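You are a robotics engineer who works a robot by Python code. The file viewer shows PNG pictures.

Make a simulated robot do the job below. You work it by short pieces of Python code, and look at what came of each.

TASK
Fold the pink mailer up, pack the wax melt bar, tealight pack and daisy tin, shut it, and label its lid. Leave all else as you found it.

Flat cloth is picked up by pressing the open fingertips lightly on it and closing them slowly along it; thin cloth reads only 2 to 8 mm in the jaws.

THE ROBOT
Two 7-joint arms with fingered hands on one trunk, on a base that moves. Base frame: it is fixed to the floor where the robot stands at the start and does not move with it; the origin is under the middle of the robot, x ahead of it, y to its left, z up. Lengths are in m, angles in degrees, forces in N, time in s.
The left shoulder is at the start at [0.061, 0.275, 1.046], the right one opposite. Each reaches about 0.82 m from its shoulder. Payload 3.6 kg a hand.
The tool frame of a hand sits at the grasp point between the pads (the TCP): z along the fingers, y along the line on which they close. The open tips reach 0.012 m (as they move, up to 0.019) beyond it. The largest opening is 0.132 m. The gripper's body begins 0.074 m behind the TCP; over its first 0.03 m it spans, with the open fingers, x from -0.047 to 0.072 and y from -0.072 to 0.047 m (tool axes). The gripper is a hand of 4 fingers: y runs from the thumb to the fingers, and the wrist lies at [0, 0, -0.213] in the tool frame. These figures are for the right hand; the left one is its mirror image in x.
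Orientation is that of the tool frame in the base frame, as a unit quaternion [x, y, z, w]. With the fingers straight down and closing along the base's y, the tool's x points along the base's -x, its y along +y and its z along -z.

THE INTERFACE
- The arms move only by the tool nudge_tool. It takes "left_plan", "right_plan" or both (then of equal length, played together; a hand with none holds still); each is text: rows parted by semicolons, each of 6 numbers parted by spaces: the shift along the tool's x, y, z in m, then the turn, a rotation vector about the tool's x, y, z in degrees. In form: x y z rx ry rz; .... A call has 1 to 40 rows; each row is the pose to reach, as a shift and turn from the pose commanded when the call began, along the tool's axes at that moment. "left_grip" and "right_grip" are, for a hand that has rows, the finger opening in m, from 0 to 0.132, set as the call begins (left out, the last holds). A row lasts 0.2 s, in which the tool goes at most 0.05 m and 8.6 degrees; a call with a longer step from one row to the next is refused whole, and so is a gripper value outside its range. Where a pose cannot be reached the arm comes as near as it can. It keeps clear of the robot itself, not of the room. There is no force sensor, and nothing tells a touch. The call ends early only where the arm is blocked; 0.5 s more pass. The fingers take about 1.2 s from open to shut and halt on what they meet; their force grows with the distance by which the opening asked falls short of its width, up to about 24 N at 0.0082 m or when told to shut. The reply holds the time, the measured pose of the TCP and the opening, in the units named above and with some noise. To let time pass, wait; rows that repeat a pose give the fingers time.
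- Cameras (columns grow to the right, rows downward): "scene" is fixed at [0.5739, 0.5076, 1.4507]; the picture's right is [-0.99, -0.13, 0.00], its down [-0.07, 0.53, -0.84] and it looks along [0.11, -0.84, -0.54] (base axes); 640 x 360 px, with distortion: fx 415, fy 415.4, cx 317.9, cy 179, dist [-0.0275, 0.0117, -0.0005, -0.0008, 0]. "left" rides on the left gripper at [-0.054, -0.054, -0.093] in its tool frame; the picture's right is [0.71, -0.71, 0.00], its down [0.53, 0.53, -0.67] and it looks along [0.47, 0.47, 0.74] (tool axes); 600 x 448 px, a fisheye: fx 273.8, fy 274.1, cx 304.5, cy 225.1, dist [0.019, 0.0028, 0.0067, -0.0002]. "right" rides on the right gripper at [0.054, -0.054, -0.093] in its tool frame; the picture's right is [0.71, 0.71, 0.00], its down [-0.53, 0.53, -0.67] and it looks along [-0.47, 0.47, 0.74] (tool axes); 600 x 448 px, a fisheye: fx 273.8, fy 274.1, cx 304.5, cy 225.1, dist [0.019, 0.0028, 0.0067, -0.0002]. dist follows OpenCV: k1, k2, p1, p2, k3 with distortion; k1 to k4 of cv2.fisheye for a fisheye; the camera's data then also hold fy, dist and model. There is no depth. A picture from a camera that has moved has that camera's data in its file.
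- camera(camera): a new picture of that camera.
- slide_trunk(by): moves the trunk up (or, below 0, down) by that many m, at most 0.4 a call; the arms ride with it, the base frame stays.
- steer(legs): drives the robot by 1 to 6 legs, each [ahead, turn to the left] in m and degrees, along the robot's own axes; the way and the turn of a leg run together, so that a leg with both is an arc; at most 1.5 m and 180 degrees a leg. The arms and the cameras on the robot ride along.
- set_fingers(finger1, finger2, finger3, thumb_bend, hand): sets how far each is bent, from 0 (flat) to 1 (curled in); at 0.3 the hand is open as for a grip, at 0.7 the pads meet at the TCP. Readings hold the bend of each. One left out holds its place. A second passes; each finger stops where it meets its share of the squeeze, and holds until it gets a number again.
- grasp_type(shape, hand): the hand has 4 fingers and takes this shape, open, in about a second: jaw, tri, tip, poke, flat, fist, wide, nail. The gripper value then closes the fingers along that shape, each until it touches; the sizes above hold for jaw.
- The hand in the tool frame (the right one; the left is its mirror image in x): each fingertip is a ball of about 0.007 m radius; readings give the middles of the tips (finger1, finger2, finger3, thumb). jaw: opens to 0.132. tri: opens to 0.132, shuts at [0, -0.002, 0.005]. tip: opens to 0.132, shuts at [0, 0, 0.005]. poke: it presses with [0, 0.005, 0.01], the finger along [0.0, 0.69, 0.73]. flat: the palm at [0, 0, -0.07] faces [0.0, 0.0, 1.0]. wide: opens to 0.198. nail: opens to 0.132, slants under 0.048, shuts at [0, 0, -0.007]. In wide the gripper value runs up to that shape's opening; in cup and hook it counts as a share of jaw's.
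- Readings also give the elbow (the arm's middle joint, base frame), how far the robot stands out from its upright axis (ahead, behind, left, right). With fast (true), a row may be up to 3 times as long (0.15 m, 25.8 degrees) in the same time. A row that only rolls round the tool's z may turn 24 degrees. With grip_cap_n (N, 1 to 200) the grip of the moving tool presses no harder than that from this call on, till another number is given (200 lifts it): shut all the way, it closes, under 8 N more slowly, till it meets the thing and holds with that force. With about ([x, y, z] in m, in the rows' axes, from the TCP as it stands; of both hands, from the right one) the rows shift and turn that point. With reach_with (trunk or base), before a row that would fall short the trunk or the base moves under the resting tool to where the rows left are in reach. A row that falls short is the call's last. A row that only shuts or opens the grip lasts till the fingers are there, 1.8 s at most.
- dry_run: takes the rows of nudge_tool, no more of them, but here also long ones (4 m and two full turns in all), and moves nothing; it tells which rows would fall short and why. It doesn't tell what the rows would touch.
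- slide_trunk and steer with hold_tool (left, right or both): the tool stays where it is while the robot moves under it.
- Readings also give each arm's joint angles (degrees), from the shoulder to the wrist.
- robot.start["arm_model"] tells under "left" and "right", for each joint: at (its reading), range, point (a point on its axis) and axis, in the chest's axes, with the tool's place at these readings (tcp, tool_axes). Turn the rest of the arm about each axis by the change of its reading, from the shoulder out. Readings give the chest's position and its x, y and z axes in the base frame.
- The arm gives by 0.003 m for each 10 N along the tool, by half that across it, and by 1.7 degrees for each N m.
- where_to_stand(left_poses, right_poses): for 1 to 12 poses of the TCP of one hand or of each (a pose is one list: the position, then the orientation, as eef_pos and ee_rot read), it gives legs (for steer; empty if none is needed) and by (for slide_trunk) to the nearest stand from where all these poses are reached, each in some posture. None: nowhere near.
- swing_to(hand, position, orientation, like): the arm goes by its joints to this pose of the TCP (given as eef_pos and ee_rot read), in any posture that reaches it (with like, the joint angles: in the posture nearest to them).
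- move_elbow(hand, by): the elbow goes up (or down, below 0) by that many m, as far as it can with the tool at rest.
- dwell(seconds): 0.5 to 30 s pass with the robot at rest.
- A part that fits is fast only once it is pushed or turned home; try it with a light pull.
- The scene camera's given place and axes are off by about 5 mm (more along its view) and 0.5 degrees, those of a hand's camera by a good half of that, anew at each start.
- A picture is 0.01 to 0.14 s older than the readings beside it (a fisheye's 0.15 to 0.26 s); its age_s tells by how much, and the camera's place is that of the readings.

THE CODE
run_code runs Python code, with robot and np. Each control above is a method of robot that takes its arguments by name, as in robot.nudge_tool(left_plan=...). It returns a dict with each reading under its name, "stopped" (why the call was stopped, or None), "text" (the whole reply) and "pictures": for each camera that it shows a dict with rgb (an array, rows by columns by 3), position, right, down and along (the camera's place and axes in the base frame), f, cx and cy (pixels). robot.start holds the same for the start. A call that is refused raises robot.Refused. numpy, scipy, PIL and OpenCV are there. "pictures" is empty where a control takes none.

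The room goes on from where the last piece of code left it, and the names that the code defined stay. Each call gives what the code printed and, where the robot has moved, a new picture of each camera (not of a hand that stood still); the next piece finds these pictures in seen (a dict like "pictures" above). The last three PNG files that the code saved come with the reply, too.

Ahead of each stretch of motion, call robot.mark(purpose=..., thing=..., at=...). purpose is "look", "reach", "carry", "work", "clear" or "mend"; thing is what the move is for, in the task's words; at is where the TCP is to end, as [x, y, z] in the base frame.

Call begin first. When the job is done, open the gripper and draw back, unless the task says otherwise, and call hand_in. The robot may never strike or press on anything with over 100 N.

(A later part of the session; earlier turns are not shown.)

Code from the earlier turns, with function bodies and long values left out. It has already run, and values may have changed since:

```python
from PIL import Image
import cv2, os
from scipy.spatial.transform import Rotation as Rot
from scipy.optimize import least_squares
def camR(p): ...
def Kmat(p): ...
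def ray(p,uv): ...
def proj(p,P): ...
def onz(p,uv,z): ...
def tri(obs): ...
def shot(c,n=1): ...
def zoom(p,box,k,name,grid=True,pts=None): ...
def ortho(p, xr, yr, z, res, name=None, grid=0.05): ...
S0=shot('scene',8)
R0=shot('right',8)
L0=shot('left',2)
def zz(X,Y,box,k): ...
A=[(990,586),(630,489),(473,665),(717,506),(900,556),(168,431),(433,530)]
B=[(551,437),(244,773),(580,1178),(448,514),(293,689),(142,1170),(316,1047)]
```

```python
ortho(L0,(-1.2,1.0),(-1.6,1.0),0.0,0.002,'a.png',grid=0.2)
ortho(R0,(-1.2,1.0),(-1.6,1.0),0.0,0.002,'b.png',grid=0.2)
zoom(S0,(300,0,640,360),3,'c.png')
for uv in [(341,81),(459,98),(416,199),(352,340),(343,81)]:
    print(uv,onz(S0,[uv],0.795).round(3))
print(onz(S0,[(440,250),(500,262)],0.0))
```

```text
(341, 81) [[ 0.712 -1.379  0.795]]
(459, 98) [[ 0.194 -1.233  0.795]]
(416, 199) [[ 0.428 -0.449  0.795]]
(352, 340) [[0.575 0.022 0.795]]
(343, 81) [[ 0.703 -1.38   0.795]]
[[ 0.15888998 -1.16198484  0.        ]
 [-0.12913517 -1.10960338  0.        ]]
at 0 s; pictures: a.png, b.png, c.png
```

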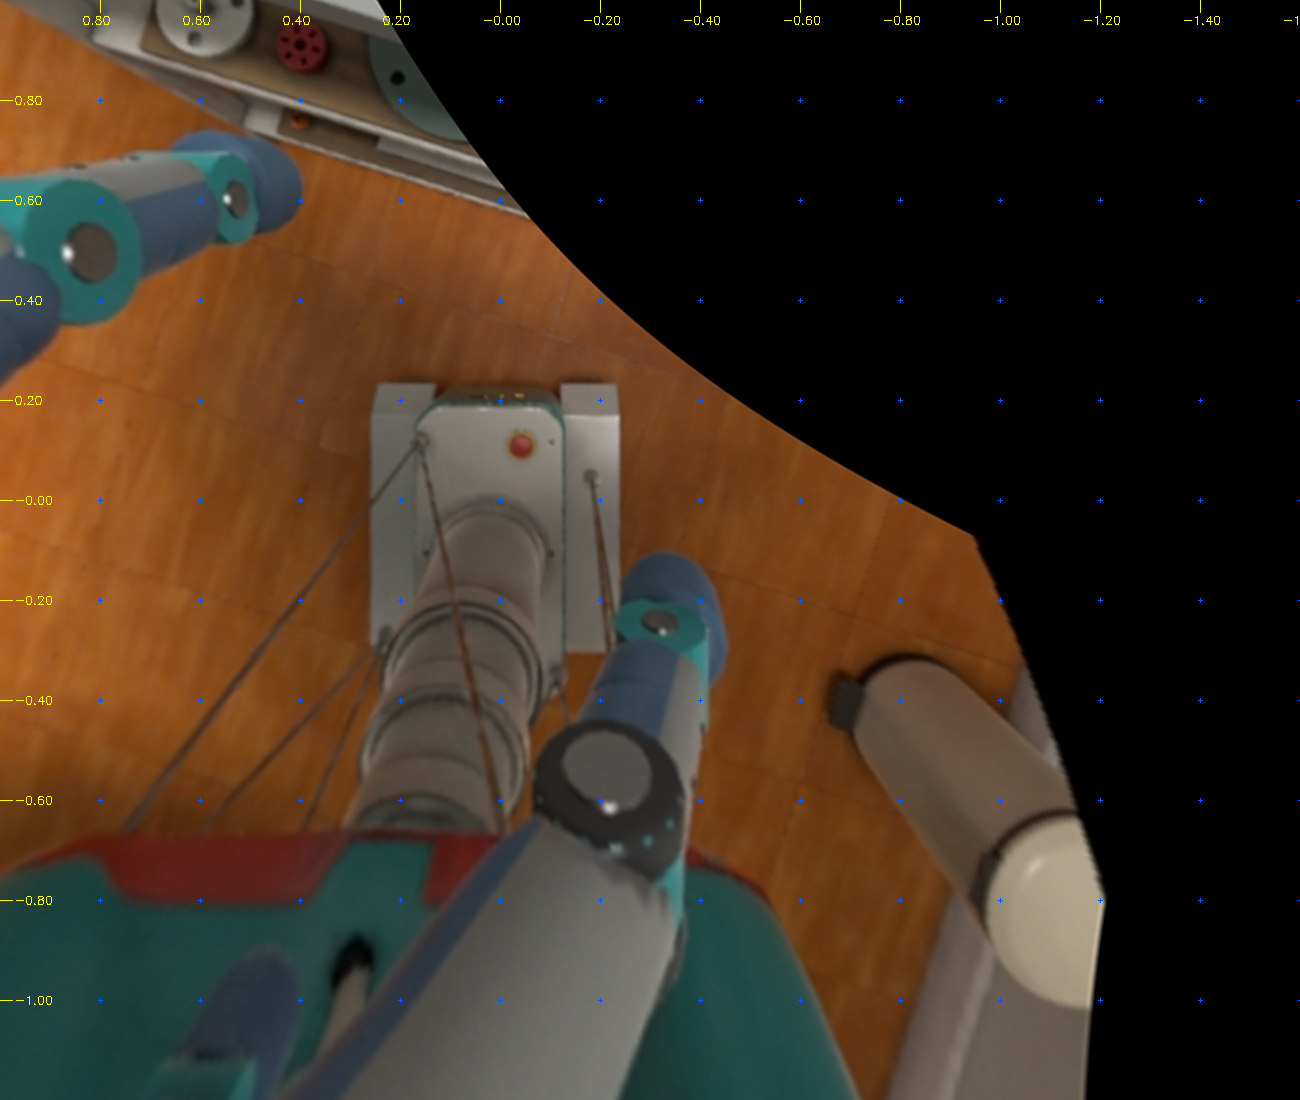

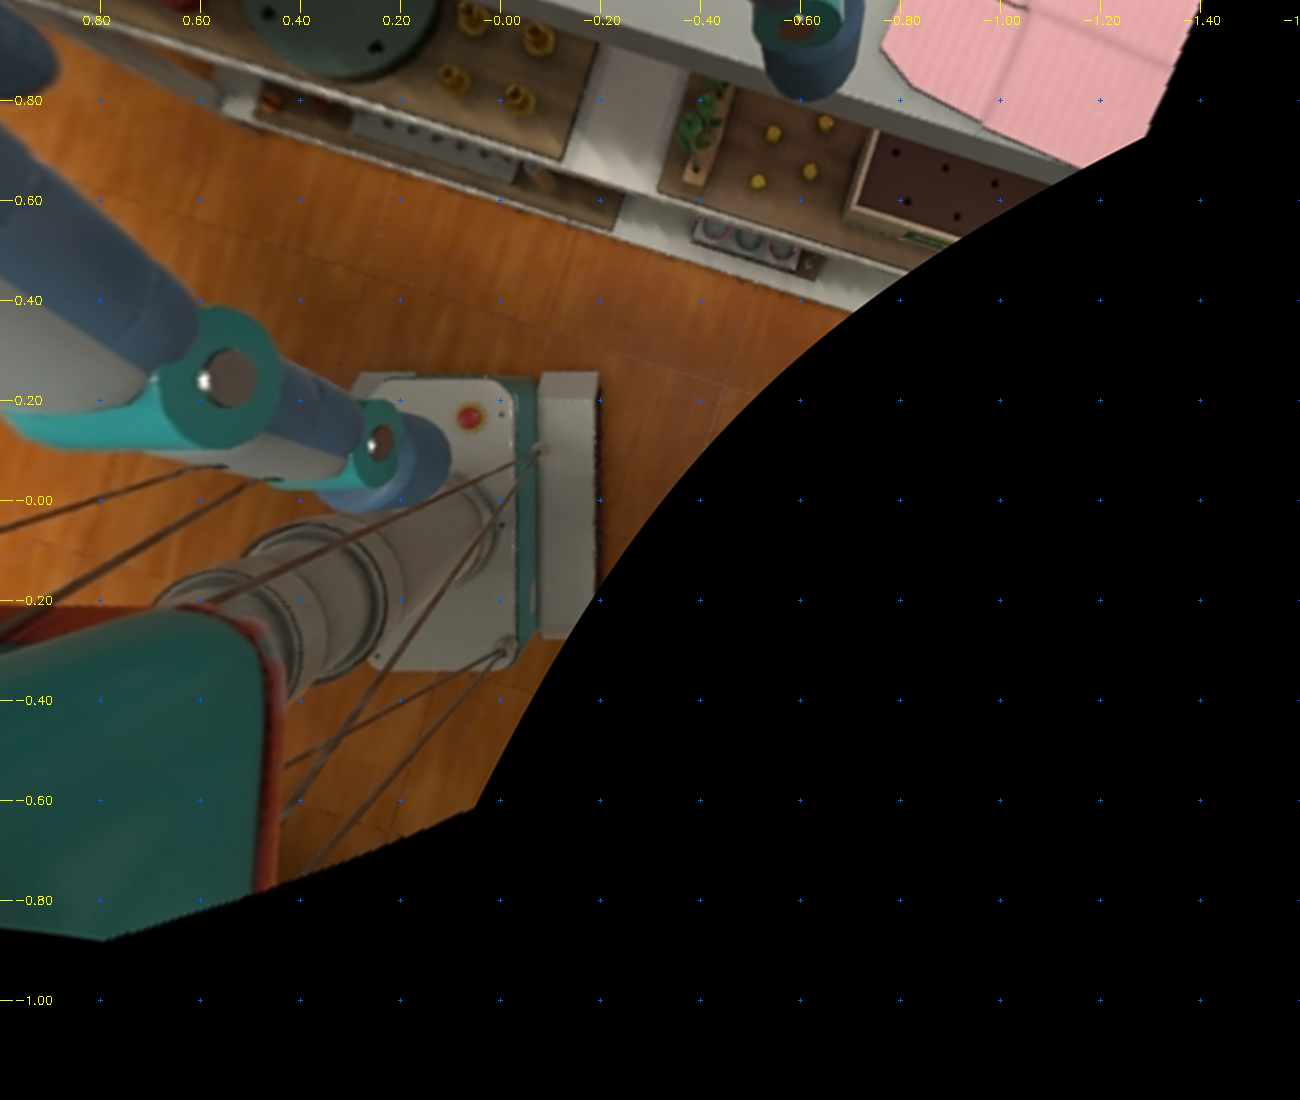

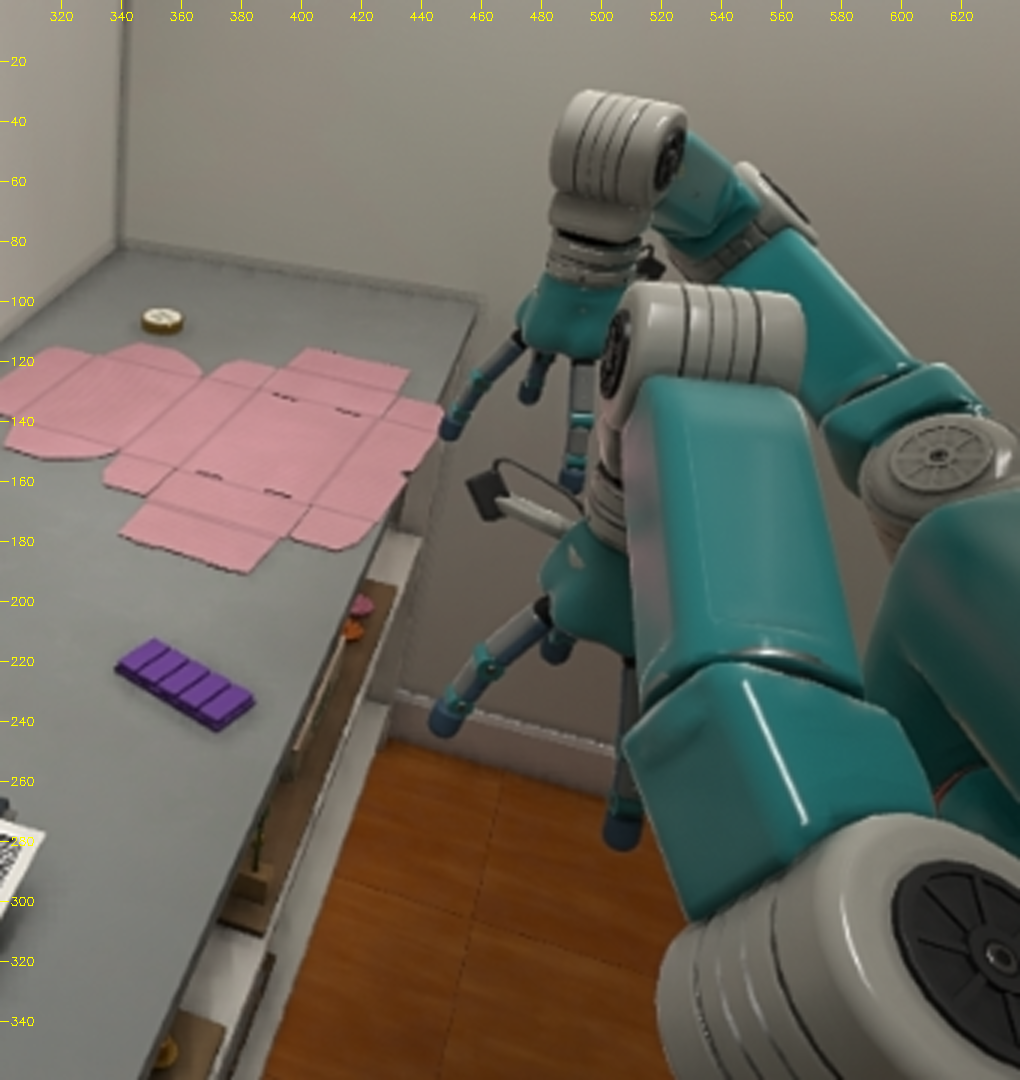

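```python
AM=robot.start['arm_model']
def rv(ax,deg): return Rot.from_rotvec(np.array(ax,float)/np.linalg.norm(ax)*np.radians(deg)).as_matrix()
def _rod(k,a):
    K=np.array([[0,-k[2],k[1]],[k[2],0,-k[0]],[-k[1],k[0],0]]); return np.eye(3)+np.sin(a)*K+(1-np.cos(a))*K@K
_AM={h:dict(at=np.array(m['at']),pt=np.array(m['point']),ax=np.array(m['axis'])/np.linalg.norm(m['axis'],axis=1)[:,None],tcp=np.array(m['tcp']),R=np.array(m['tool_axes']).T,rng=np.array(m['range'])) for h,m in AM.items()}
def fk(h,q,chest=None):
    m=_AM[h]; R=np.eye(3); t=np.zeros(3)
    if chest is not None: t=chest[0].copy(); R=chest[1].copy()
    pts=[];axs=[]
    for i in range(7):
        pts.append(R@m['pt'][i]+t); axs.append(R@m['ax'][i])
        Ri=_rod(m['ax'][i],np.radians(q[i]-m['at'][i]))
        t=t+R@(m['pt'][i]-Ri@m['pt'][i]); R=R@Ri
    return R@m['tcp']+t,R@m['R'],np.array(pts),np.array(axs)
def ik(h,P,R,chest,q0,it=80,marg=3):
    m=_AM[h]; q=np.array(q0,float); lo=m['rng'][:,0]+marg; hi=m['rng'][:,1]-marg; mid=(lo+hi)/2; w=(hi-lo)/2
    for k in range(it):
        p,Rc,pts,axs=fk(h,q,chest)
        e=np.r_[P-p,0.3*Rot.from_matrix(R@Rc.T).as_rotvec()]
        J=np.r_[np.cross(axs,p-pts).T,0.3*axs.T]
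        Ji=J.T@np.linalg.inv(J@J.T+1e-4*np.eye(6))
        g=-((q-mid)/w)**5*0.1*(k<it-15)
        dq=np.degrees(Ji@e+(np.eye(7)-Ji@J)@g); dq*=min(1,15/max(abs(dq).max(),1e-9))
        q=np.clip(q+dq,lo,hi)
    p,Rc,pts,axs=fk(h,q,chest)
    return q,np.linalg.norm(P-p),np.degrees(Rot.from_matrix(R@Rc.T).magnitude()),pts
def chest_of(r): return (np.array(r['chest position']),np.array(r['chest axes']).T)
c0=chest_of(robot.start)
for h in('left','right'):
    print(fk(h,robot.start[h+'_joint angles'],c0)[:2])
# box frame
BA=np.radians(-23.0); BO=np.array([0.482,-0.742,0.795])
def RB(): return rv([0,0,1],np.degrees(BA))
def B(a,b,z): return BO+RB()@np.array([a,b,z])
def toB(P): return (np.array(P)-BO)@RB()
def ori(zdir,ydir):
    z=np.array(zdir,float); z/=np.linalg.norm(z); y=np.array(ydir,float); y=y-z*(y@z); y/=np.linalg.norm(y)
    return RB()@np.stack([np.cross(y,z),y,z],1)
def tilt(az,t):
    # pointing direction: t degrees from straight down toward azimuth az (0 = away, 90 = left)
    az,t=np.radians([az,t]); return np.array([np.sin(t)*np.cos(az),np.sin(t)*np.sin(az),-np.cos(t)])
def azv(az): return np.array([np.cos(np.radians(az)),np.sin(np.radians(az)),0])
TU=np.array([np.cos(np.radians(-16.9)),np.sin(np.radians(-16.9)),0]); TV=np.array([-TU[1],TU[0],0])
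def chest_at(u,v,hd,dz):
    Rz=rv([0,0,1],hd); return (u*TU+v*TV+Rz@(c0[0]+[0,0,dz]),Rz@c0[1])
tests=[('left',B(0,0.03,0),tilt(-90,25),azv(-90)),('left',B(0,0.26,0),tilt(-90,20),azv(-90)),('left',B(0.11,0.18,0),tilt(-90,20),azv(-90)),
('left',B(0.12,0.1,0.05),tilt(-120,45),azv(-120)),('left',B(0,0.11,0.04),tilt(0,0),azv(-90)),
('right',B(-0.15,-0.08,0),tilt(0,45),azv(0)),('right',B(-0.15,-0.08,0),tilt(30,45),azv(30)),('right',B(0,-0.26,0),tilt(90,20),azv(90)),('right',B(0.11,-0.18,0),tilt(90,20),azv(90)),
('right',B(0.12,-0.1,0.05),tilt(120,45),azv(120)),('right',B(0.0,0,0.07),tilt(0,0),azv(90)),('right',B(0.08,0,0.28),tilt(0,45),azv(0)),
('left',np.array([0.825,-0.44,0.805]),tilt(0,25),azv(-10)),('right',np.array([0.635,-1.05,0.805]),tilt(0,25),azv(0)),('left',np.array([0.66,-0.03,0.86]),tilt(0,70),azv(0))]
for dz in(0.0,0.1,0.2):
    ch=chest_at(0.2,-0.44,-23,dz); print('dz',dz)
    for h,P,z,y in tests:
        best=None
        for q0 in([50,60,-20,90,-50,70,0],[70,40,-40,70,-40,60,90],[70,40,-40,70,-40,60,-90]):
            q,e,er,pts=ik(h,P,ori(z,y),ch,q0)
            sc=e+er/200
            if best is None or sc<best[0]-1e-3: best=(sc,q,e,er,pts)
        print(h,toB(P).round(2),best[1].round(),round(best[2],3),round(best[3],1),'elbow v',round(best[4][3]@TV,2),'z',round(best[4][3][2],2))
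```

```text
(array([ 0.35092316, -0.03567464,  1.01058412]), array([[-1.00008349e+00,  1.32356048e-03,  1.29901850e-03],
       [ 1.36123160e-03,  9.99999180e-01,  3.11292746e-05],
       [-1.29903458e-03,  5.39604721e-05, -1.00008443e+00]]))
(array([ 0.30082445, -0.37557341,  1.01690425]), array([[-1.00007408e+00, -1.38395174e-03, -1.06249644e-03],
       [-1.37362218e-03,  9.99999038e-01, -2.25992955e-04],
       [ 1.06280744e-03, -2.33692760e-04, -1.00007502e+00]]))
dz 0.0
left [0.   0.03 0.  ] [ 87.  27. -75.  82. -86.  63. 160.] 0.0 0.0 elbow v -0.18 z 1.01
left [-0.    0.26  0.  ] [ 81.  61. -76. 100. -78.  65. 142.] 0.0 0.0 elbow v -0.0 z 1.04
left [0.11 0.18 0.  ] [ 89.  35. -79.  60. -72.  70. 129.] 0.0 0.0 elbow v -0.14 z 1.03
left [0.12 0.1  0.05] [ 93.  12. -76.  10. -44.  95.  77.] 0.027 1.9 elbow v -0.27 z 1.02
left [-0.    0.11  0.04] [106.  30. -92.  82. -74.  76. 160.] 0.0 0.0 elbow v -0.19 z 1.11
right [-0.15 -0.08  0.  ] [  -4.   -9.  -37.  141.  -34. -103.    8.] 0.059 10.7 elbow v -0.66 z 0.72
right [-0.15 -0.08  0.  ] [ 43.  68. -61. 141.  21. -78.  69.] 0.132 18.9 elbow v -1.0 z 0.93
right [-0.   -0.26  0.  ] [ 69.  77. -68.  94. -70.  70. 118.] 0.0 0.0 elbow v -1.0 z 1.04
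right [ 0.11 -0.18  0.  ] [ 82.  53. -76.  63. -68.  74. 113.] 0.0 0.0 elbow v -0.91 z 1.03
right [ 0.12 -0.1   0.05] [ 89.  25. -76.  10. -46. 105.  67.] 0.018 1.2 elbow v -0.77 z 1.02
right [0.   0.   0.07] [110.  39. -95.  88. -70.  75. 157.] 0.0 0.0 elbow v -0.8 z 1.14
right [ 0.08 -0.    0.28] [120.  46. -80.  96.  75. -81.  78.] 0.0 0.0 elbow v -0.82 z 1.2
left [0.2  0.41 0.01] [ 89.  54. -90.  64.  89. -55.  21.] 0.0 0.0 elbow v -0.04 z 1.06
right [ 0.26 -0.22  0.01] [  88.   30.  -76.   21.  -91.   61. -169.] 0.0 1.0 elbow v -0.79 z 1.02
left [-0.11  0.72  0.06] [-58.  76.  39. 106.  -3.   9.  86.] 0.0 0.0 elbow v 0.14 z 1.03
dz 0.1
left [0.   0.03 0.  ] [  71.   20.  -67.   75. -102.   65.  154.] 0.0 0.0 elbow v -0.18 z 1.01
left [-0.    0.26  0.  ] [ 66.  54. -71.  94. -90.  62. 140.] 0.0 0.0 elbow v -0.01 z 1.06
left [0.11 0.18 0.  ] [ 78.  28. -76.  52. -79.  65. 123.] 0.0 0.0 elbow v -0.15 z 1.06
left [0.12 0.1  0.05] [ 82.  13. -68.  20. -55.  86.  76.] 0.044 1.6 elbow v -0.24 z 1.07
left [-0.    0.11  0.04] [ 86.  24. -80.  79. -95.  81. 162.] 0.0 0.0 elbow v -0.19 z 1.1
right [-0.15 -0.08  0.  ] [ -6.  13. -42. 140. -26. -87.  35.] 0.0 0.0 elbow v -0.77 z 0.82
right [-0.15 -0.08  0.  ] [ 27.  57. -66. 141.   2. -68.  61.] 0.02 2.7 elbow v -0.97 z 0.95
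right [-0.   -0.26  0.  ] [ 59.  70. -68.  89. -77.  63. 114.] 0.0 0.0 elbow v -0.99 z 1.09
right [ 0.11 -0.18  0.  ] [ 73.  45. -74.  55. -74.  68. 108.] 0.0 0.0 elbow v -0.89 z 1.07
right [ 0.12 -0.1   0.05] [ 82.  20. -68.   5. -56. 100.  59.] 0.033 1.3 elbow v -0.75 z 1.07
right [0.   0.   0.07] [ 90.  34. -83.  87. -90.  79. 161.] 0.0 0.0 elbow v -0.81 z 1.13
right [ 0.08 -0.    0.28] [106.  44. -78. 104.  61. -82.  87.] 0.0 0.0 elbow v -0.83 z 1.24
left [0.2  0.41 0.01] [ 79.  47. -88.  57.  83. -47.  21.] 0.0 0.0 elbow v -0.06 z 1.1
right [ 0.26 -0.22  0.01] [  80.   27.  -82.   21.  -87.   50. -165.] 0.018 4.7 elbow v -0.79 z 1.07
left [-0.11  0.72  0.06] [-39.  70.  16.  98.   9.  11.  62.] 0.0 0.0 elbow v 0.14 z 1.06
dz 0.2
left [0.   0.03 0.  ] [  63.   12.  -69.   60. -105.   56.  143.] 0.0 0.0 elbow v -0.21 z 1.07
left [-0.    0.26  0.  ] [ 56.  45. -70.  82. -97.  58. 132.] 0.0 0.0 elbow v -0.03 z 1.09
left [0.11 0.18 0.  ] [ 71.  13. -72.  25. -81.  62. 106.] 0.0 0.0 elbow v -0.22 z 1.11
left [0.12 0.1  0.05] [ 76.   7. -72.  10. -53.  81.  66.] 0.064 3.8 elbow v -0.26 z 1.12
left [-0.    0.11  0.04] [  72.   17.  -74.   69. -111.   80.  156.] 0.0 0.0 elbow v -0.2 z 1.11
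right [-0.15 -0.08  0.  ] [ -7.  20. -45. 123. -29. -69.  50.] 0.0 0.0 elbow v -0.8 z 0.93
right [-0.15 -0.08  0.  ] [ 18.  51. -67. 126. -10. -53.  60.] 0.0 0.0 elbow v -0.95 z 1.01
right [-0.   -0.26  0.  ] [ 51.  60. -68.  76. -81.  57. 107.] 0.0 0.0 elbow v -0.97 z 1.13
right [ 0.11 -0.18  0.  ] [ 66.  32. -70.  33. -76.  65.  94.] 0.0 0.0 elbow v -0.84 z 1.11
right [ 0.12 -0.1   0.05] [ 74.  17. -67.   5. -58.  93.  54.] 0.059 2.1 elbow v -0.75 z 1.12
right [0.   0.   0.07] [  72.   27.  -74.   80. -108.   81.  157.] 0.0 0.0 elbow v -0.8 z 1.13
right [ 0.08 -0.    0.28] [ 88.  39. -73. 106.  44. -85.  88.] 0.0 0.0 elbow v -0.84 z 1.23
left [0.2  0.41 0.01] [ 69.  34. -82.  36.  83. -40.  10.] 0.0 0.0 elbow v -0.11 z 1.12
right [ 0.26 -0.22  0.01] [  71.   18.  -79.    8.  -86.   42. -169.] 0.055 9.2 elbow v -0.76 z 1.11
left [-0.11  0.72  0.06] [-25.  60.   2.  83.   8.  18.  52.] 0.0 0.0 elbow v 0.11 z 1.09
at 0 s; pictures: none, as the robot has not moved
```

```python
def simlegs(legs,x=0,y=0,h=0):
    um=-9;tr=[]
    for d,t in legs:
        for i in range(50):
            h+=t/100; x+=d/50*np.cos(np.radians(h)); y+=d/50*np.sin(np.radians(h)); h+=t/100
            for cx_,cy_ in((.25,.23),(.25,-.23),(-.25,.23),(-.25,-.23)):
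                p=np.array([x,y,0])+rv([0,0,1],h)@[cx_,cy_,0]; um=max(um,p@TU)
    return np.array([x,y,h]),um
tg=0.215*TU-0.44*TV; print(tg)
for d3 in(0.2,0.3,0.35):
    f=lambda p:(simlegs([[0,p[0]],[p[1],0],[d3,-23-p[0]]])[0]-[tg[0],tg[1],-23])[:2]
    p=least_squares(f,[-95,0.3]).x
    print(d3,p,simlegs([[0,p[0]],[p[1],0],[d3,-23-p[0]]]))
```

```text
[ 0.07780596 -0.48349895  0.        ]
0.2 [-93.65399775   0.32452441] (array([  0.07780596,  -0.48349895, -23.        ]), np.float64(0.4912539363460527))
0.3 [-101.91314033    0.24326385] (array([  0.07780596,  -0.48349895, -23.        ]), np.float64(0.488025225653003))
0.35 [-106.67400633    0.20263291] (array([  0.07780596,  -0.48349895, -23.        ]), np.float64(0.48802522244054947))
at 0 s; pictures: none, as the robot has not moved
```

```python
robot.mark(purpose='reach',thing='pink mailer',at=[0.39,-0.65,1.11])
r=robot.steer(legs=[[0,-93.6],[0.3245,0],[0.2,70.7]])
print(r['text'])
if not r['stopped']:
    r=robot.slide_trunk(by=0.1); print(r['text'])
```

```text
clock: 9.8
left_eef_pos: [0.3634, -0.6777, 1.0079]
left_ee_rot: [0.217, 0.976, 0.0, 0.0]
left_gripper_width: 0.1317
left_shape: jaw
left_bend: [0.3, 0.3, 0.3, 0.3]
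left_fingertips: [[-0.0729, -0.0001, 0.0052], [-0.0001, 0.0732, 0.005], [0.0733, 0.0, 0.0046], [-0.0007, -0.0735, 0.0057]]
left_joint angles: [109.9, 21.8, -56.4, 91.4, -73.9, 106.1, 7.4]
left_elbow: [0.4866, -0.4281, 1.136]
right_eef_pos: [0.1752, -0.9645, 1.0144]
right_ee_rot: [0.217, 0.976, 0.001, -0.002]
right_gripper_width: 0.132
right_shape: jaw
right_bend: [0.3, 0.3, 0.3, 0.3]
right_fingertips: [[0.0718, -0.0001, 0.005], [-0.0004, 0.0724, 0.0055], [-0.0717, 0.001, 0.0049], [-0.0007, -0.0731, 0.0045]]
right_joint angles: [59.7, 98.6, -15.7, 125.0, -57.3, 111.0, 144.0]
right_elbow: [-0.0674, -1.0731, 1.11]
trunk travel left (down, up): [-0.3, 0.376]
robot x, y, heading: [0.0581, -0.4954, -25.1]
stands out: [0.433, 0.261, 0.342, 0.643]
chest position: [0.0784, -0.5035, 1.0223]
chest axes: [[0.9019, -0.4211, -0.096], [0.4231, 0.9061, 0.0001], [0.0869, -0.0407, 0.9954]]
clock: 11.6
left_eef_pos: [0.3633, -0.6777, 1.1058]
left_ee_rot: [0.217, 0.976, 0.0, -0.001]
left_gripper_width: 0.1317
left_shape: jaw
left_bend: [0.3, 0.3, 0.3, 0.3]
left_fingertips: [[-0.0729, -0.0001, 0.0052], [-0.0001, 0.0732, 0.005], [0.0733, 0.0, 0.0046], [-0.0007, -0.0735, 0.0057]]
left_joint angles: [109.0, 22.4, -60.2, 89.2, -72.1, 103.1, 3.9]
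left_elbow: [0.4686, -0.4208, 1.2499]
right_eef_pos: [0.1749, -0.9636, 1.114]
right_ee_rot: [0.216, 0.976, -0.001, -0.001]
right_gripper_width: 0.132
right_shape: jaw
right_bend: [0.3, 0.3, 0.3, 0.3]
right_fingertips: [[0.0718, -0.0001, 0.005], [-0.0004, 0.0724, 0.0055], [-0.0717, 0.001, 0.0049], [-0.0007, -0.0731, 0.0045]]
right_joint angles: [63.1, 96.2, -23.5, 123.4, -59.2, 111.0, 143.3]
right_elbow: [-0.07, -1.0668, 1.2113]
trunk travel left (down, up): [-0.4, 0.276]
robot x, y, heading: [0.0581, -0.4954, -25.1]
stands out: [0.434, 0.261, 0.341, 0.641]
chest position: [0.0684, -0.4997, 1.122]
chest axes: [[0.9054, -0.4227, -0.0398], [0.4231, 0.9061, 0.0002], [0.036, -0.017, 0.9992]]
at 12 s; pictures: scene, right, left
```

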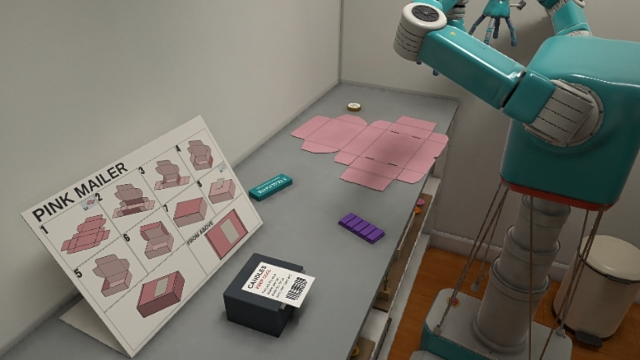

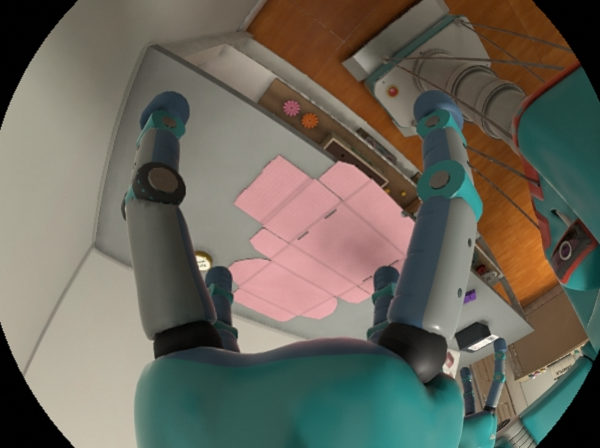

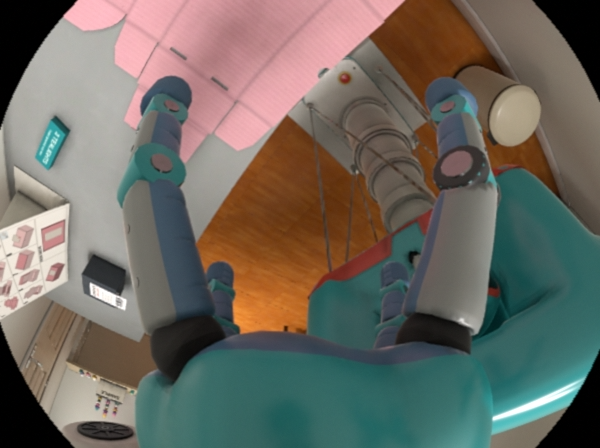

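```python
S1=shot('scene',6); R1=shot('right',8); L1=shot('left',8)
def orthoB(p,ar,br,z,res,name=None,grid=0.05):
    xs=np.arange(ar[1],ar[0],-res); ys=np.arange(br[1],br[0],-res)
    Y,X=np.meshgrid(ys,xs)
    P=BO+np.stack([X.ravel(),Y.ravel(),np.full(X.size,z)],1)@RB().T
    uv=proj(p,P).astype(np.float32)
    a=cv2.remap(p['rgb'],uv[:,0].reshape(X.shape),uv[:,1].reshape(X.shape),cv2.INTER_CUBIC)
    if grid:
        for x in np.arange(np.ceil(ar[0]/grid)*grid,ar[1],grid):
            r=int(round((ar[1]-x)/res)); cv2.line(a,(0,r),(12,r),(255,255,0),1); cv2.putText(a,'%.2f'%x,(14,r+4),0,.4,(255,255,0),1)
            for y in np.arange(np.ceil(br[0]/grid)*grid,br[1],grid):
                c=int(round((br[1]-y)/res)); cv2.drawMarker(a,(c,r),(0,90,255),0,5,1)
        for y in np.arange(np.ceil(br[0]/grid)*grid,br[1],grid):
            c=int(round((br[1]-y)/res)); cv2.line(a,(c,0),(c,12),(255,255,0),1); cv2.putText(a,'%.2f'%y,(c-18,24),0,.4,(255,255,0),1)
    if name: Image.fromarray(a).save(name)
    return a
orthoB(R1,(-0.2,0.4),(-0.3,0.3),0.002,0.0005,'a.png')
orthoB(L1,(-0.2,0.4),(-0.3,0.3),0.002,0.0005,'b.png')
orthoB(S1,(-0.2,0.4),(-0.3,0.3),0.002,0.0005,'c.png')
for uv in[(153,45),(94,246),(120,130)]:
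    P=onz(R1,[uv],0.795)[0]; print(P.round(3),P@TU,P@TV)
```

```text
[ 0.188 -1.2    0.795] 0.528781267579562 -1.0929923754857216
[ 0.715 -1.375  0.795] 1.0841466313084631 -1.1075746881541115
[ 0.348 -1.252  0.795] 0.6965018791362102 -1.096714916046818
at 12 s; pictures: a.png, b.png, c.png
```

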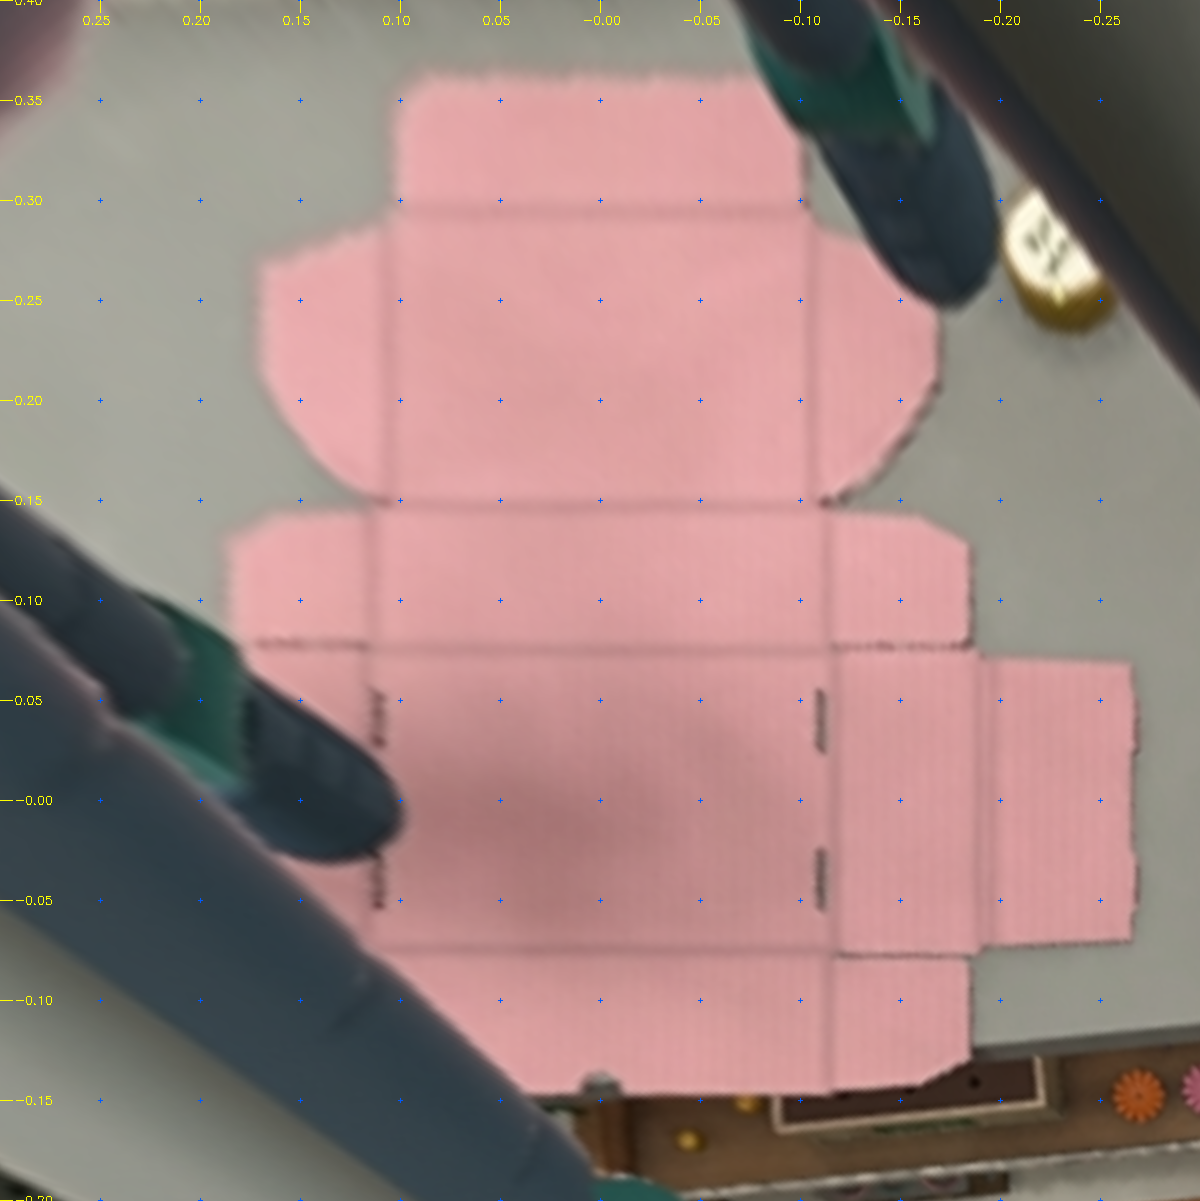

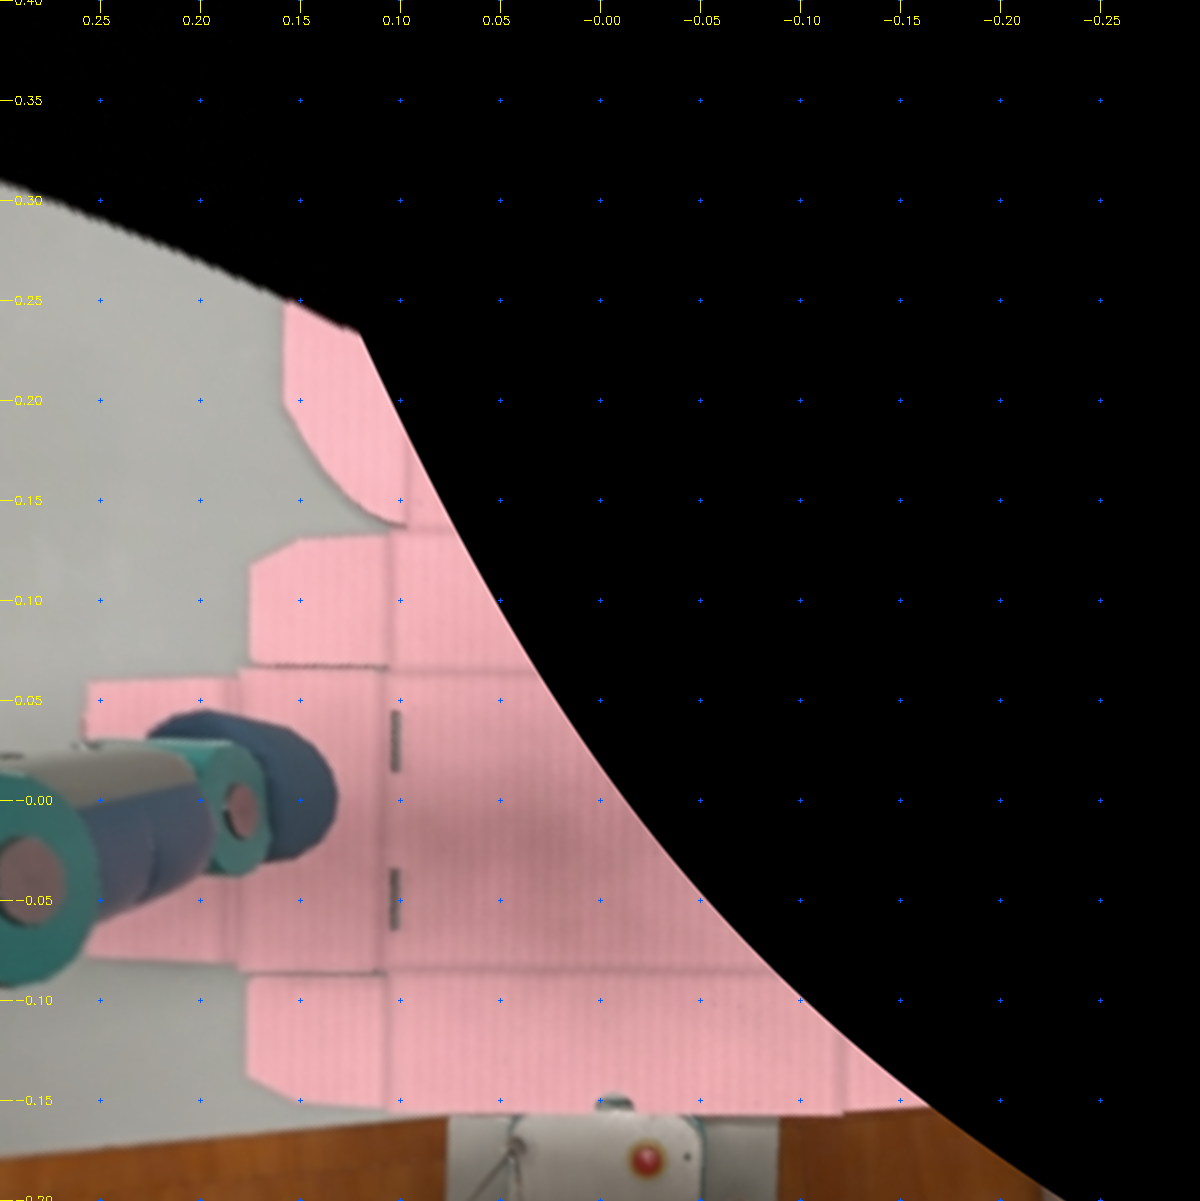

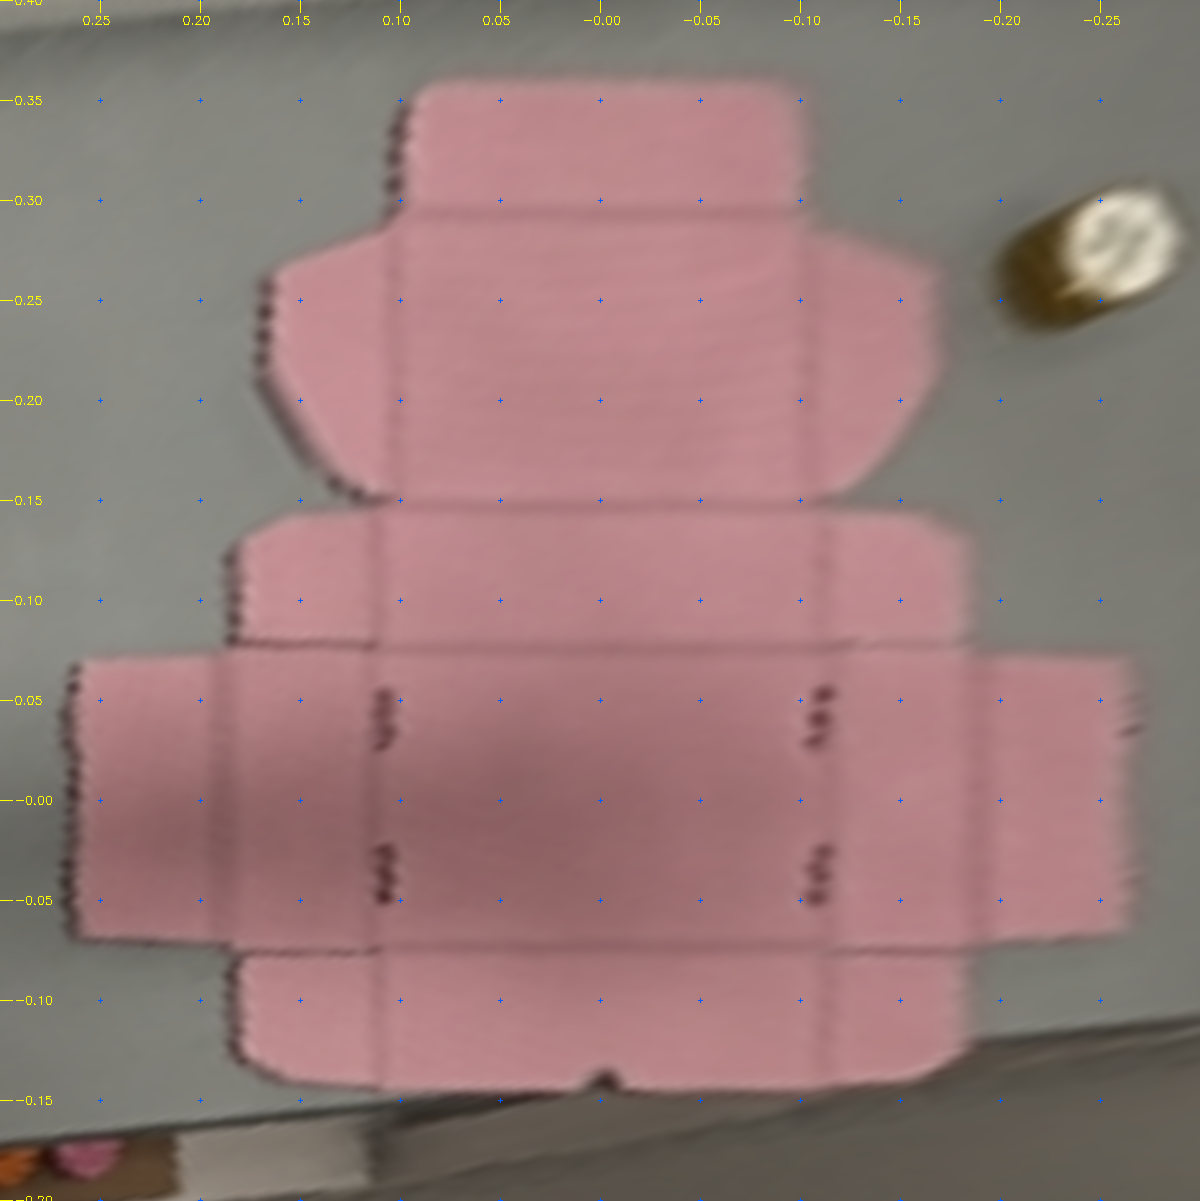

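```python
from scipy.spatial.transform import Slerp
LAST=r
def meas(h,r=None):
    r=r or LAST; return np.array(r[h+'_eef_pos']),Rot.from_quat(r[h+'_ee_rot']).as_matrix()
CAMOFF={'left':np.array([-0.054,-0.054,-0.093]),'right':np.array([0.054,-0.054,-0.093])}
CMD={h:meas(h) for h in('left','right')}
def dense(start,wps,v,w):
    pts=[start]+list(wps); s=[0]
    for (p0,r0),(p1,r1) in zip(pts,pts[1:]):
        s.append(s[-1]+max(np.linalg.norm(p1-p0)/v,np.degrees(Rot.from_matrix(r0.T@r1).magnitude())/w,1e-6))
    return pts,np.array(s)
def sample(pts,s,N,rnd=0):
    t=np.linspace(0,s[-1],N+1)
    P=np.stack([np.interp(t,s,[p[0][k] for p in pts]) for k in range(3)],1)
    Rs=Slerp(s,Rot.from_matrix([p[1] for p in pts]))(np.clip(t,0,s[-1])).as_matrix()
    for _ in range(rnd): P[1:-1]=0.25*P[:-2]+0.5*P[1:-1]+0.25*P[2:]
    return list(zip(P[1:],Rs[1:]))
def plan(L=None,R=None,v=0.04,w=8,rnd=0,nmin=1):
    d={h:dense(CMD[h],x,v,w) for h,x in(('left',L),('right',R)) if x is not None}
    N=max(nmin,int(np.ceil(max(x[1][-1] for x in d.values())-1e-6)))
    return {h:sample(*x,N,rnd) for h,x in d.items()}
def rows(h,poses):
    Pc,Rc=CMD[h]
    return '; '.join(' '.join('%.5f'%x for x in np.r_[Rc.T@(P-Pc),np.degrees(Rot.from_matrix(Rc.T@R).as_rotvec())]) for P,R in poses)
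def dry(pl):
    r=robot.dry_run(**{h+'_plan':rows(h,p) for h,p in pl.items()}); print(r['text']); return r
def tipsB(h,r=None):
    r=r or LAST; P,R=meas(h,r); return toB(P+np.array(r[h+'_fingertips'])@R.T)
def rep(hs=('left','right')):
    r=LAST
    print('t',r['clock'],'stopped',r['stopped'])
    for h in hs:
        P,R=meas(h); e=toB(P)-toB(CMD[h][0])
        print(h,'B',toB(P).round(4),'err mm',(e*1000).round(1),'deg',round(np.degrees(Rot.from_matrix(R.T@CMD[h][1]).magnitude()),1),'w',r[h+'_gripper_width'],r[h+'_shape'],'bend',r[h+'_bend'],'q',np.round(r[h+'_joint angles']),'elbow v %.3f z %.3f'%(np.array(r[h+'_elbow'])@TV,r[h+'_elbow'][2]))
        print('   tips tool',r[h+'_fingertips']); print('   tips B',tipsB(h).round(4).tolist())
LOG=[]
def go(pl,lg=None,rg=None,hold=0,quiet=False,**kw):
    global LAST
    pl={h:p+[p[-1]]*hold for h,p in pl.items()}
    N=len(next(iter(pl.values())))
    for i in range(0,N,40):
        a={h+'_plan':rows(h,p[i:i+40]) for h,p in pl.items()}
        if lg is not None and i==0: a['left_grip']=lg
        if rg is not None and i==0: a['right_grip']=rg
        r=robot.nudge_tool(**a,**kw); LAST=r; LOG.append(r)
        for h,p in pl.items(): CMD[h]=p[i:i+40][-1]
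        if r['stopped']:
            print('STOPPED',r['text']); break
    if not quiet: rep(tuple(pl))
    return r
def do(name,**kw):
    global LAST
    r=getattr(robot,name)(**kw); LAST={**LAST,**r}; LOG.append(r); return r
def track(h,poses,q=None):
    # least-change estimate of the arm along a path
    q=np.array(q if q is not None else LAST[h+'_joint angles']); ch=chest_of(LAST); out=[]
    for P,R in poses:
        q,e,er,pts=ik(h,P,R,ch,q,it=20,marg=1); out.append((q,e,er,pts[3]@TV,pts[3][2]))
    print(h,'end q',q.round(),'max err',round(max(o[1] for o in out),4),round(max(o[2] for o in out),1),'elbow v min %.3f end %.3f'%(min(o[3] for o in out),out[-1][3]))
    return out
RL=ori(tilt(-90,20),azv(225)); RR=ori(tilt(0,20),azv(180))
pl=plan(L=[(B(0.025,0.05,0.05),RL)],R=[(B(-0.14,-0.09,0.05),RR)])
print(len(pl['left']))
rr=dry(pl); print(rr.keys())
for h in pl: track(h,pl[h])
print(toB(CMD['left'][0]),toB(CMD['right'][0]))
```

```text
17
every row is in reach
left fingertips at the last pose, as now bent (base frame): [[0.497, -0.641, 0.825], [0.456, -0.729, 0.861], [0.55, -0.772, 0.862], [0.591, -0.684, 0.827]]
right fingertips at the last pose, as now bent (base frame): [[0.291, -0.837, 0.843], [0.257, -0.744, 0.818], [0.347, -0.704, 0.843], [0.382, -0.797, 0.868]]
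dict_keys(['stopped', 'text', 'every row is in reach', 'left fingertips at the last pose, as now bent (base frame)', 'right fingertips at the last pose, as now bent (base frame)', 'pictures'])
left end q [ 91.  29. -94.  76. -73.  52. 104.] max err 0.0 0.0 elbow v min -0.255 end -0.201
right end q [  81.   47.  -91.  136. -126.   81.  109.] max err 0.0026 0.5 elbow v min -1.040 end -0.915
[-0.13438794  0.01280868  0.3108    ] [-0.19610102 -0.32397741  0.319     ]
at 12 s; pictures: scene
```

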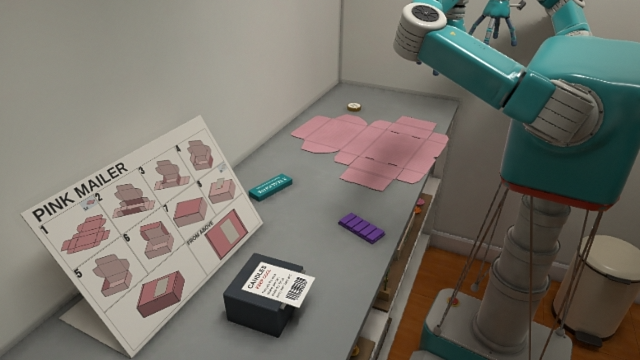

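```python
robot.mark(purpose='reach',thing='pink mailer',at=B(-0.14,-0.09,0.05).tolist())
r=do('grasp_type',shape='nail',hand='right'); print(r['right_fingertips'],r['right_bend'])
go(pl,lg=0.065,rg=0.044);
```

```text
[[0.0952, -0.0003, -0.0083], [-0.0004, 0.0724, 0.0055], [-0.0947, 0.0005, -0.0084], [-0.0007, -0.0731, 0.0045]] [0.08, 0.3, 0.08, 0.24]
t 17.0 stopped None
left B [0.0242 0.0497 0.0527] err mm [-0.8 -0.3  2.7] deg 0.2 w 0.0642 jaw bend [0.5, 0.5, 0.5, 0.51] q [ 82.  29. -80.  77. -85.  62. 107.] elbow v -0.190 z 1.105
   tips tool [[-0.0389, 0.0001, 0.0052], [0.0003, 0.0395, 0.005], [0.0389, -0.0004, 0.0049], [0.0002, -0.0394, 0.0041]]
   tips B [[-0.0026, 0.0744, 0.0381], [-0.0043, 0.0223, 0.0573], [0.0512, 0.0218, 0.0578], [0.053, 0.0736, 0.0397]]
right B [-0.1398 -0.0916  0.0544] err mm [ 0.2 -1.6  4.4] deg 0.1 w 0.0464 nail bend [0.08, 0.6, 0.09, 0.49] q [  65.   46.  -74.  136. -129.   94.   99.] elbow v -0.927 z 1.056
   tips tool [[0.0929, 0.0002, -0.007], [-0.0003, 0.0293, -0.0064], [-0.0917, -0.0003, -0.0056], [0.0007, -0.0293, -0.007]]
   tips B [[-0.1425, -0.1845, 0.0608], [-0.1695, -0.0913, 0.0504], [-0.1413, 0.0001, 0.0599], [-0.1147, -0.0924, 0.071]]
at 17 s; pictures: scene, right, left
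```

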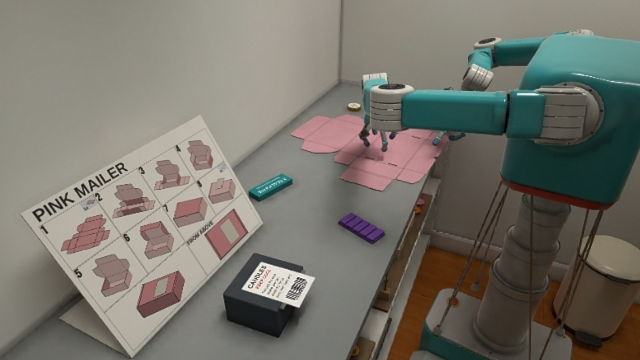

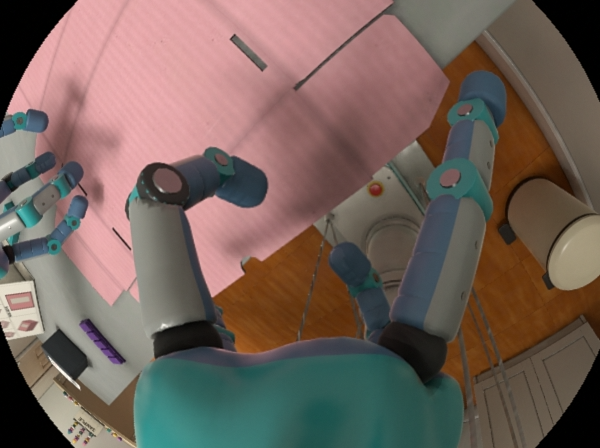

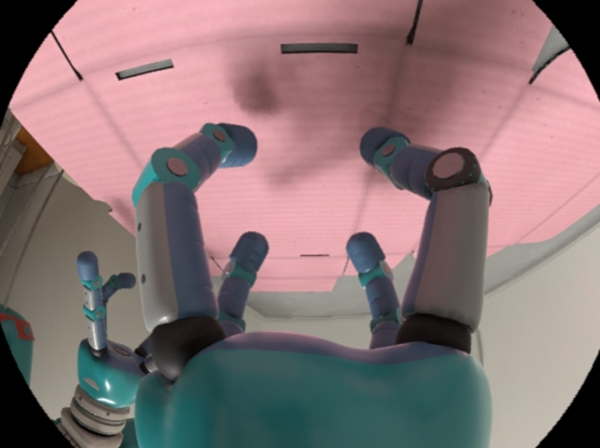

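```python
ps=[robot.camera(camera='right')['pictures']['right'] for _ in range(6)]
print(np.array([toB(p['position']) for p in ps]).round(4)); print(np.array([p['along'] for p in ps]).round(4))
S2=shot('scene',6); R2=shot('right',8); L2=shot('left',8)
def toolfromcam(h,p):
    sx=1 if h=='right' else -1
    rt=np.array([sx*0.7071,sx*0.7071*1,0]) if h=='right' else np.array([0.7071,-0.7071,0])
    al=np.array([-sx*0.4727,0.4727,0.7437]); al/=np.linalg.norm(al)
    Rt=np.stack([rt,np.cross(al,rt),al],1)
    R=camR(p)@Rt.T; R=Rot.from_matrix(R).as_matrix()
    return p['position']-R@CAMOFF[h],R
for h,p,p0 in(('left',L2,L0),('right',R2,R0)):
    P,R=toolfromcam(h,p); print(h,toB(P).round(4),(RB().T@R).round(3)); print(toolfromcam(h,p0))
def tipsW(h,r=None):
    r=r or LAST; P,R=meas(h,r); return P+np.array(r[h+'_fingertips'])@R.T
zoom(R2,(120,120,420,360),5,'a.png',pts=proj(R2,tipsW('right')))
zoom(L2,(130,90,500,320),4,'b.png',pts=proj(L2,tipsW('left')))
zoom(L2,(30,230,170,440),6,'c.png',pts=proj(L2,tipsW('right')))
```

```text
[[-0.1218 -0.1447  0.1598]
 [-0.1218 -0.1447  0.1598]
 [-0.1218 -0.1447  0.1598]
 [-0.1218 -0.1447  0.1598]
 [-0.1218 -0.1447  0.1598]
 [-0.1218 -0.1447  0.1598]]
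[[ 0.0122  0.5098 -0.8602]
 [ 0.0122  0.5098 -0.8602]
 [ 0.0122  0.5098 -0.8602]
 [ 0.0122  0.5098 -0.8602]
 [ 0.0122  0.5098 -0.8602]
 [ 0.0122  0.5098 -0.8602]]
left [0.0233 0.0506 0.0527] [[ 0.687 -0.727  0.002]
 [-0.682 -0.646 -0.342]
 [ 0.25   0.234 -0.94 ]]
(array([ 0.35268735, -0.03644199,  1.00754106]), array([[-9.99999973e-01,  1.12730540e-04, -2.01451508e-04],
       [ 1.12618012e-04,  9.99999838e-01,  5.58511000e-04],
       [ 2.01514436e-04,  5.58488298e-04, -9.99999824e-01]]))
right [-0.1405 -0.0905  0.054 ] [[-0.002 -0.939  0.343]
 [-1.     0.002  0.   ]
 [-0.001 -0.343 -0.939]]
(array([ 0.30317737, -0.37494921,  1.01565839]), array([[-9.99999224e-01, -1.38367978e-04, -1.23776545e-03],
       [-1.38944302e-04,  9.99999882e-01,  4.65542877e-04],
       [ 1.23770089e-03,  4.65714496e-04, -9.99999126e-01]]))
at 17 s; pictures: a.png, b.png, c.png
```

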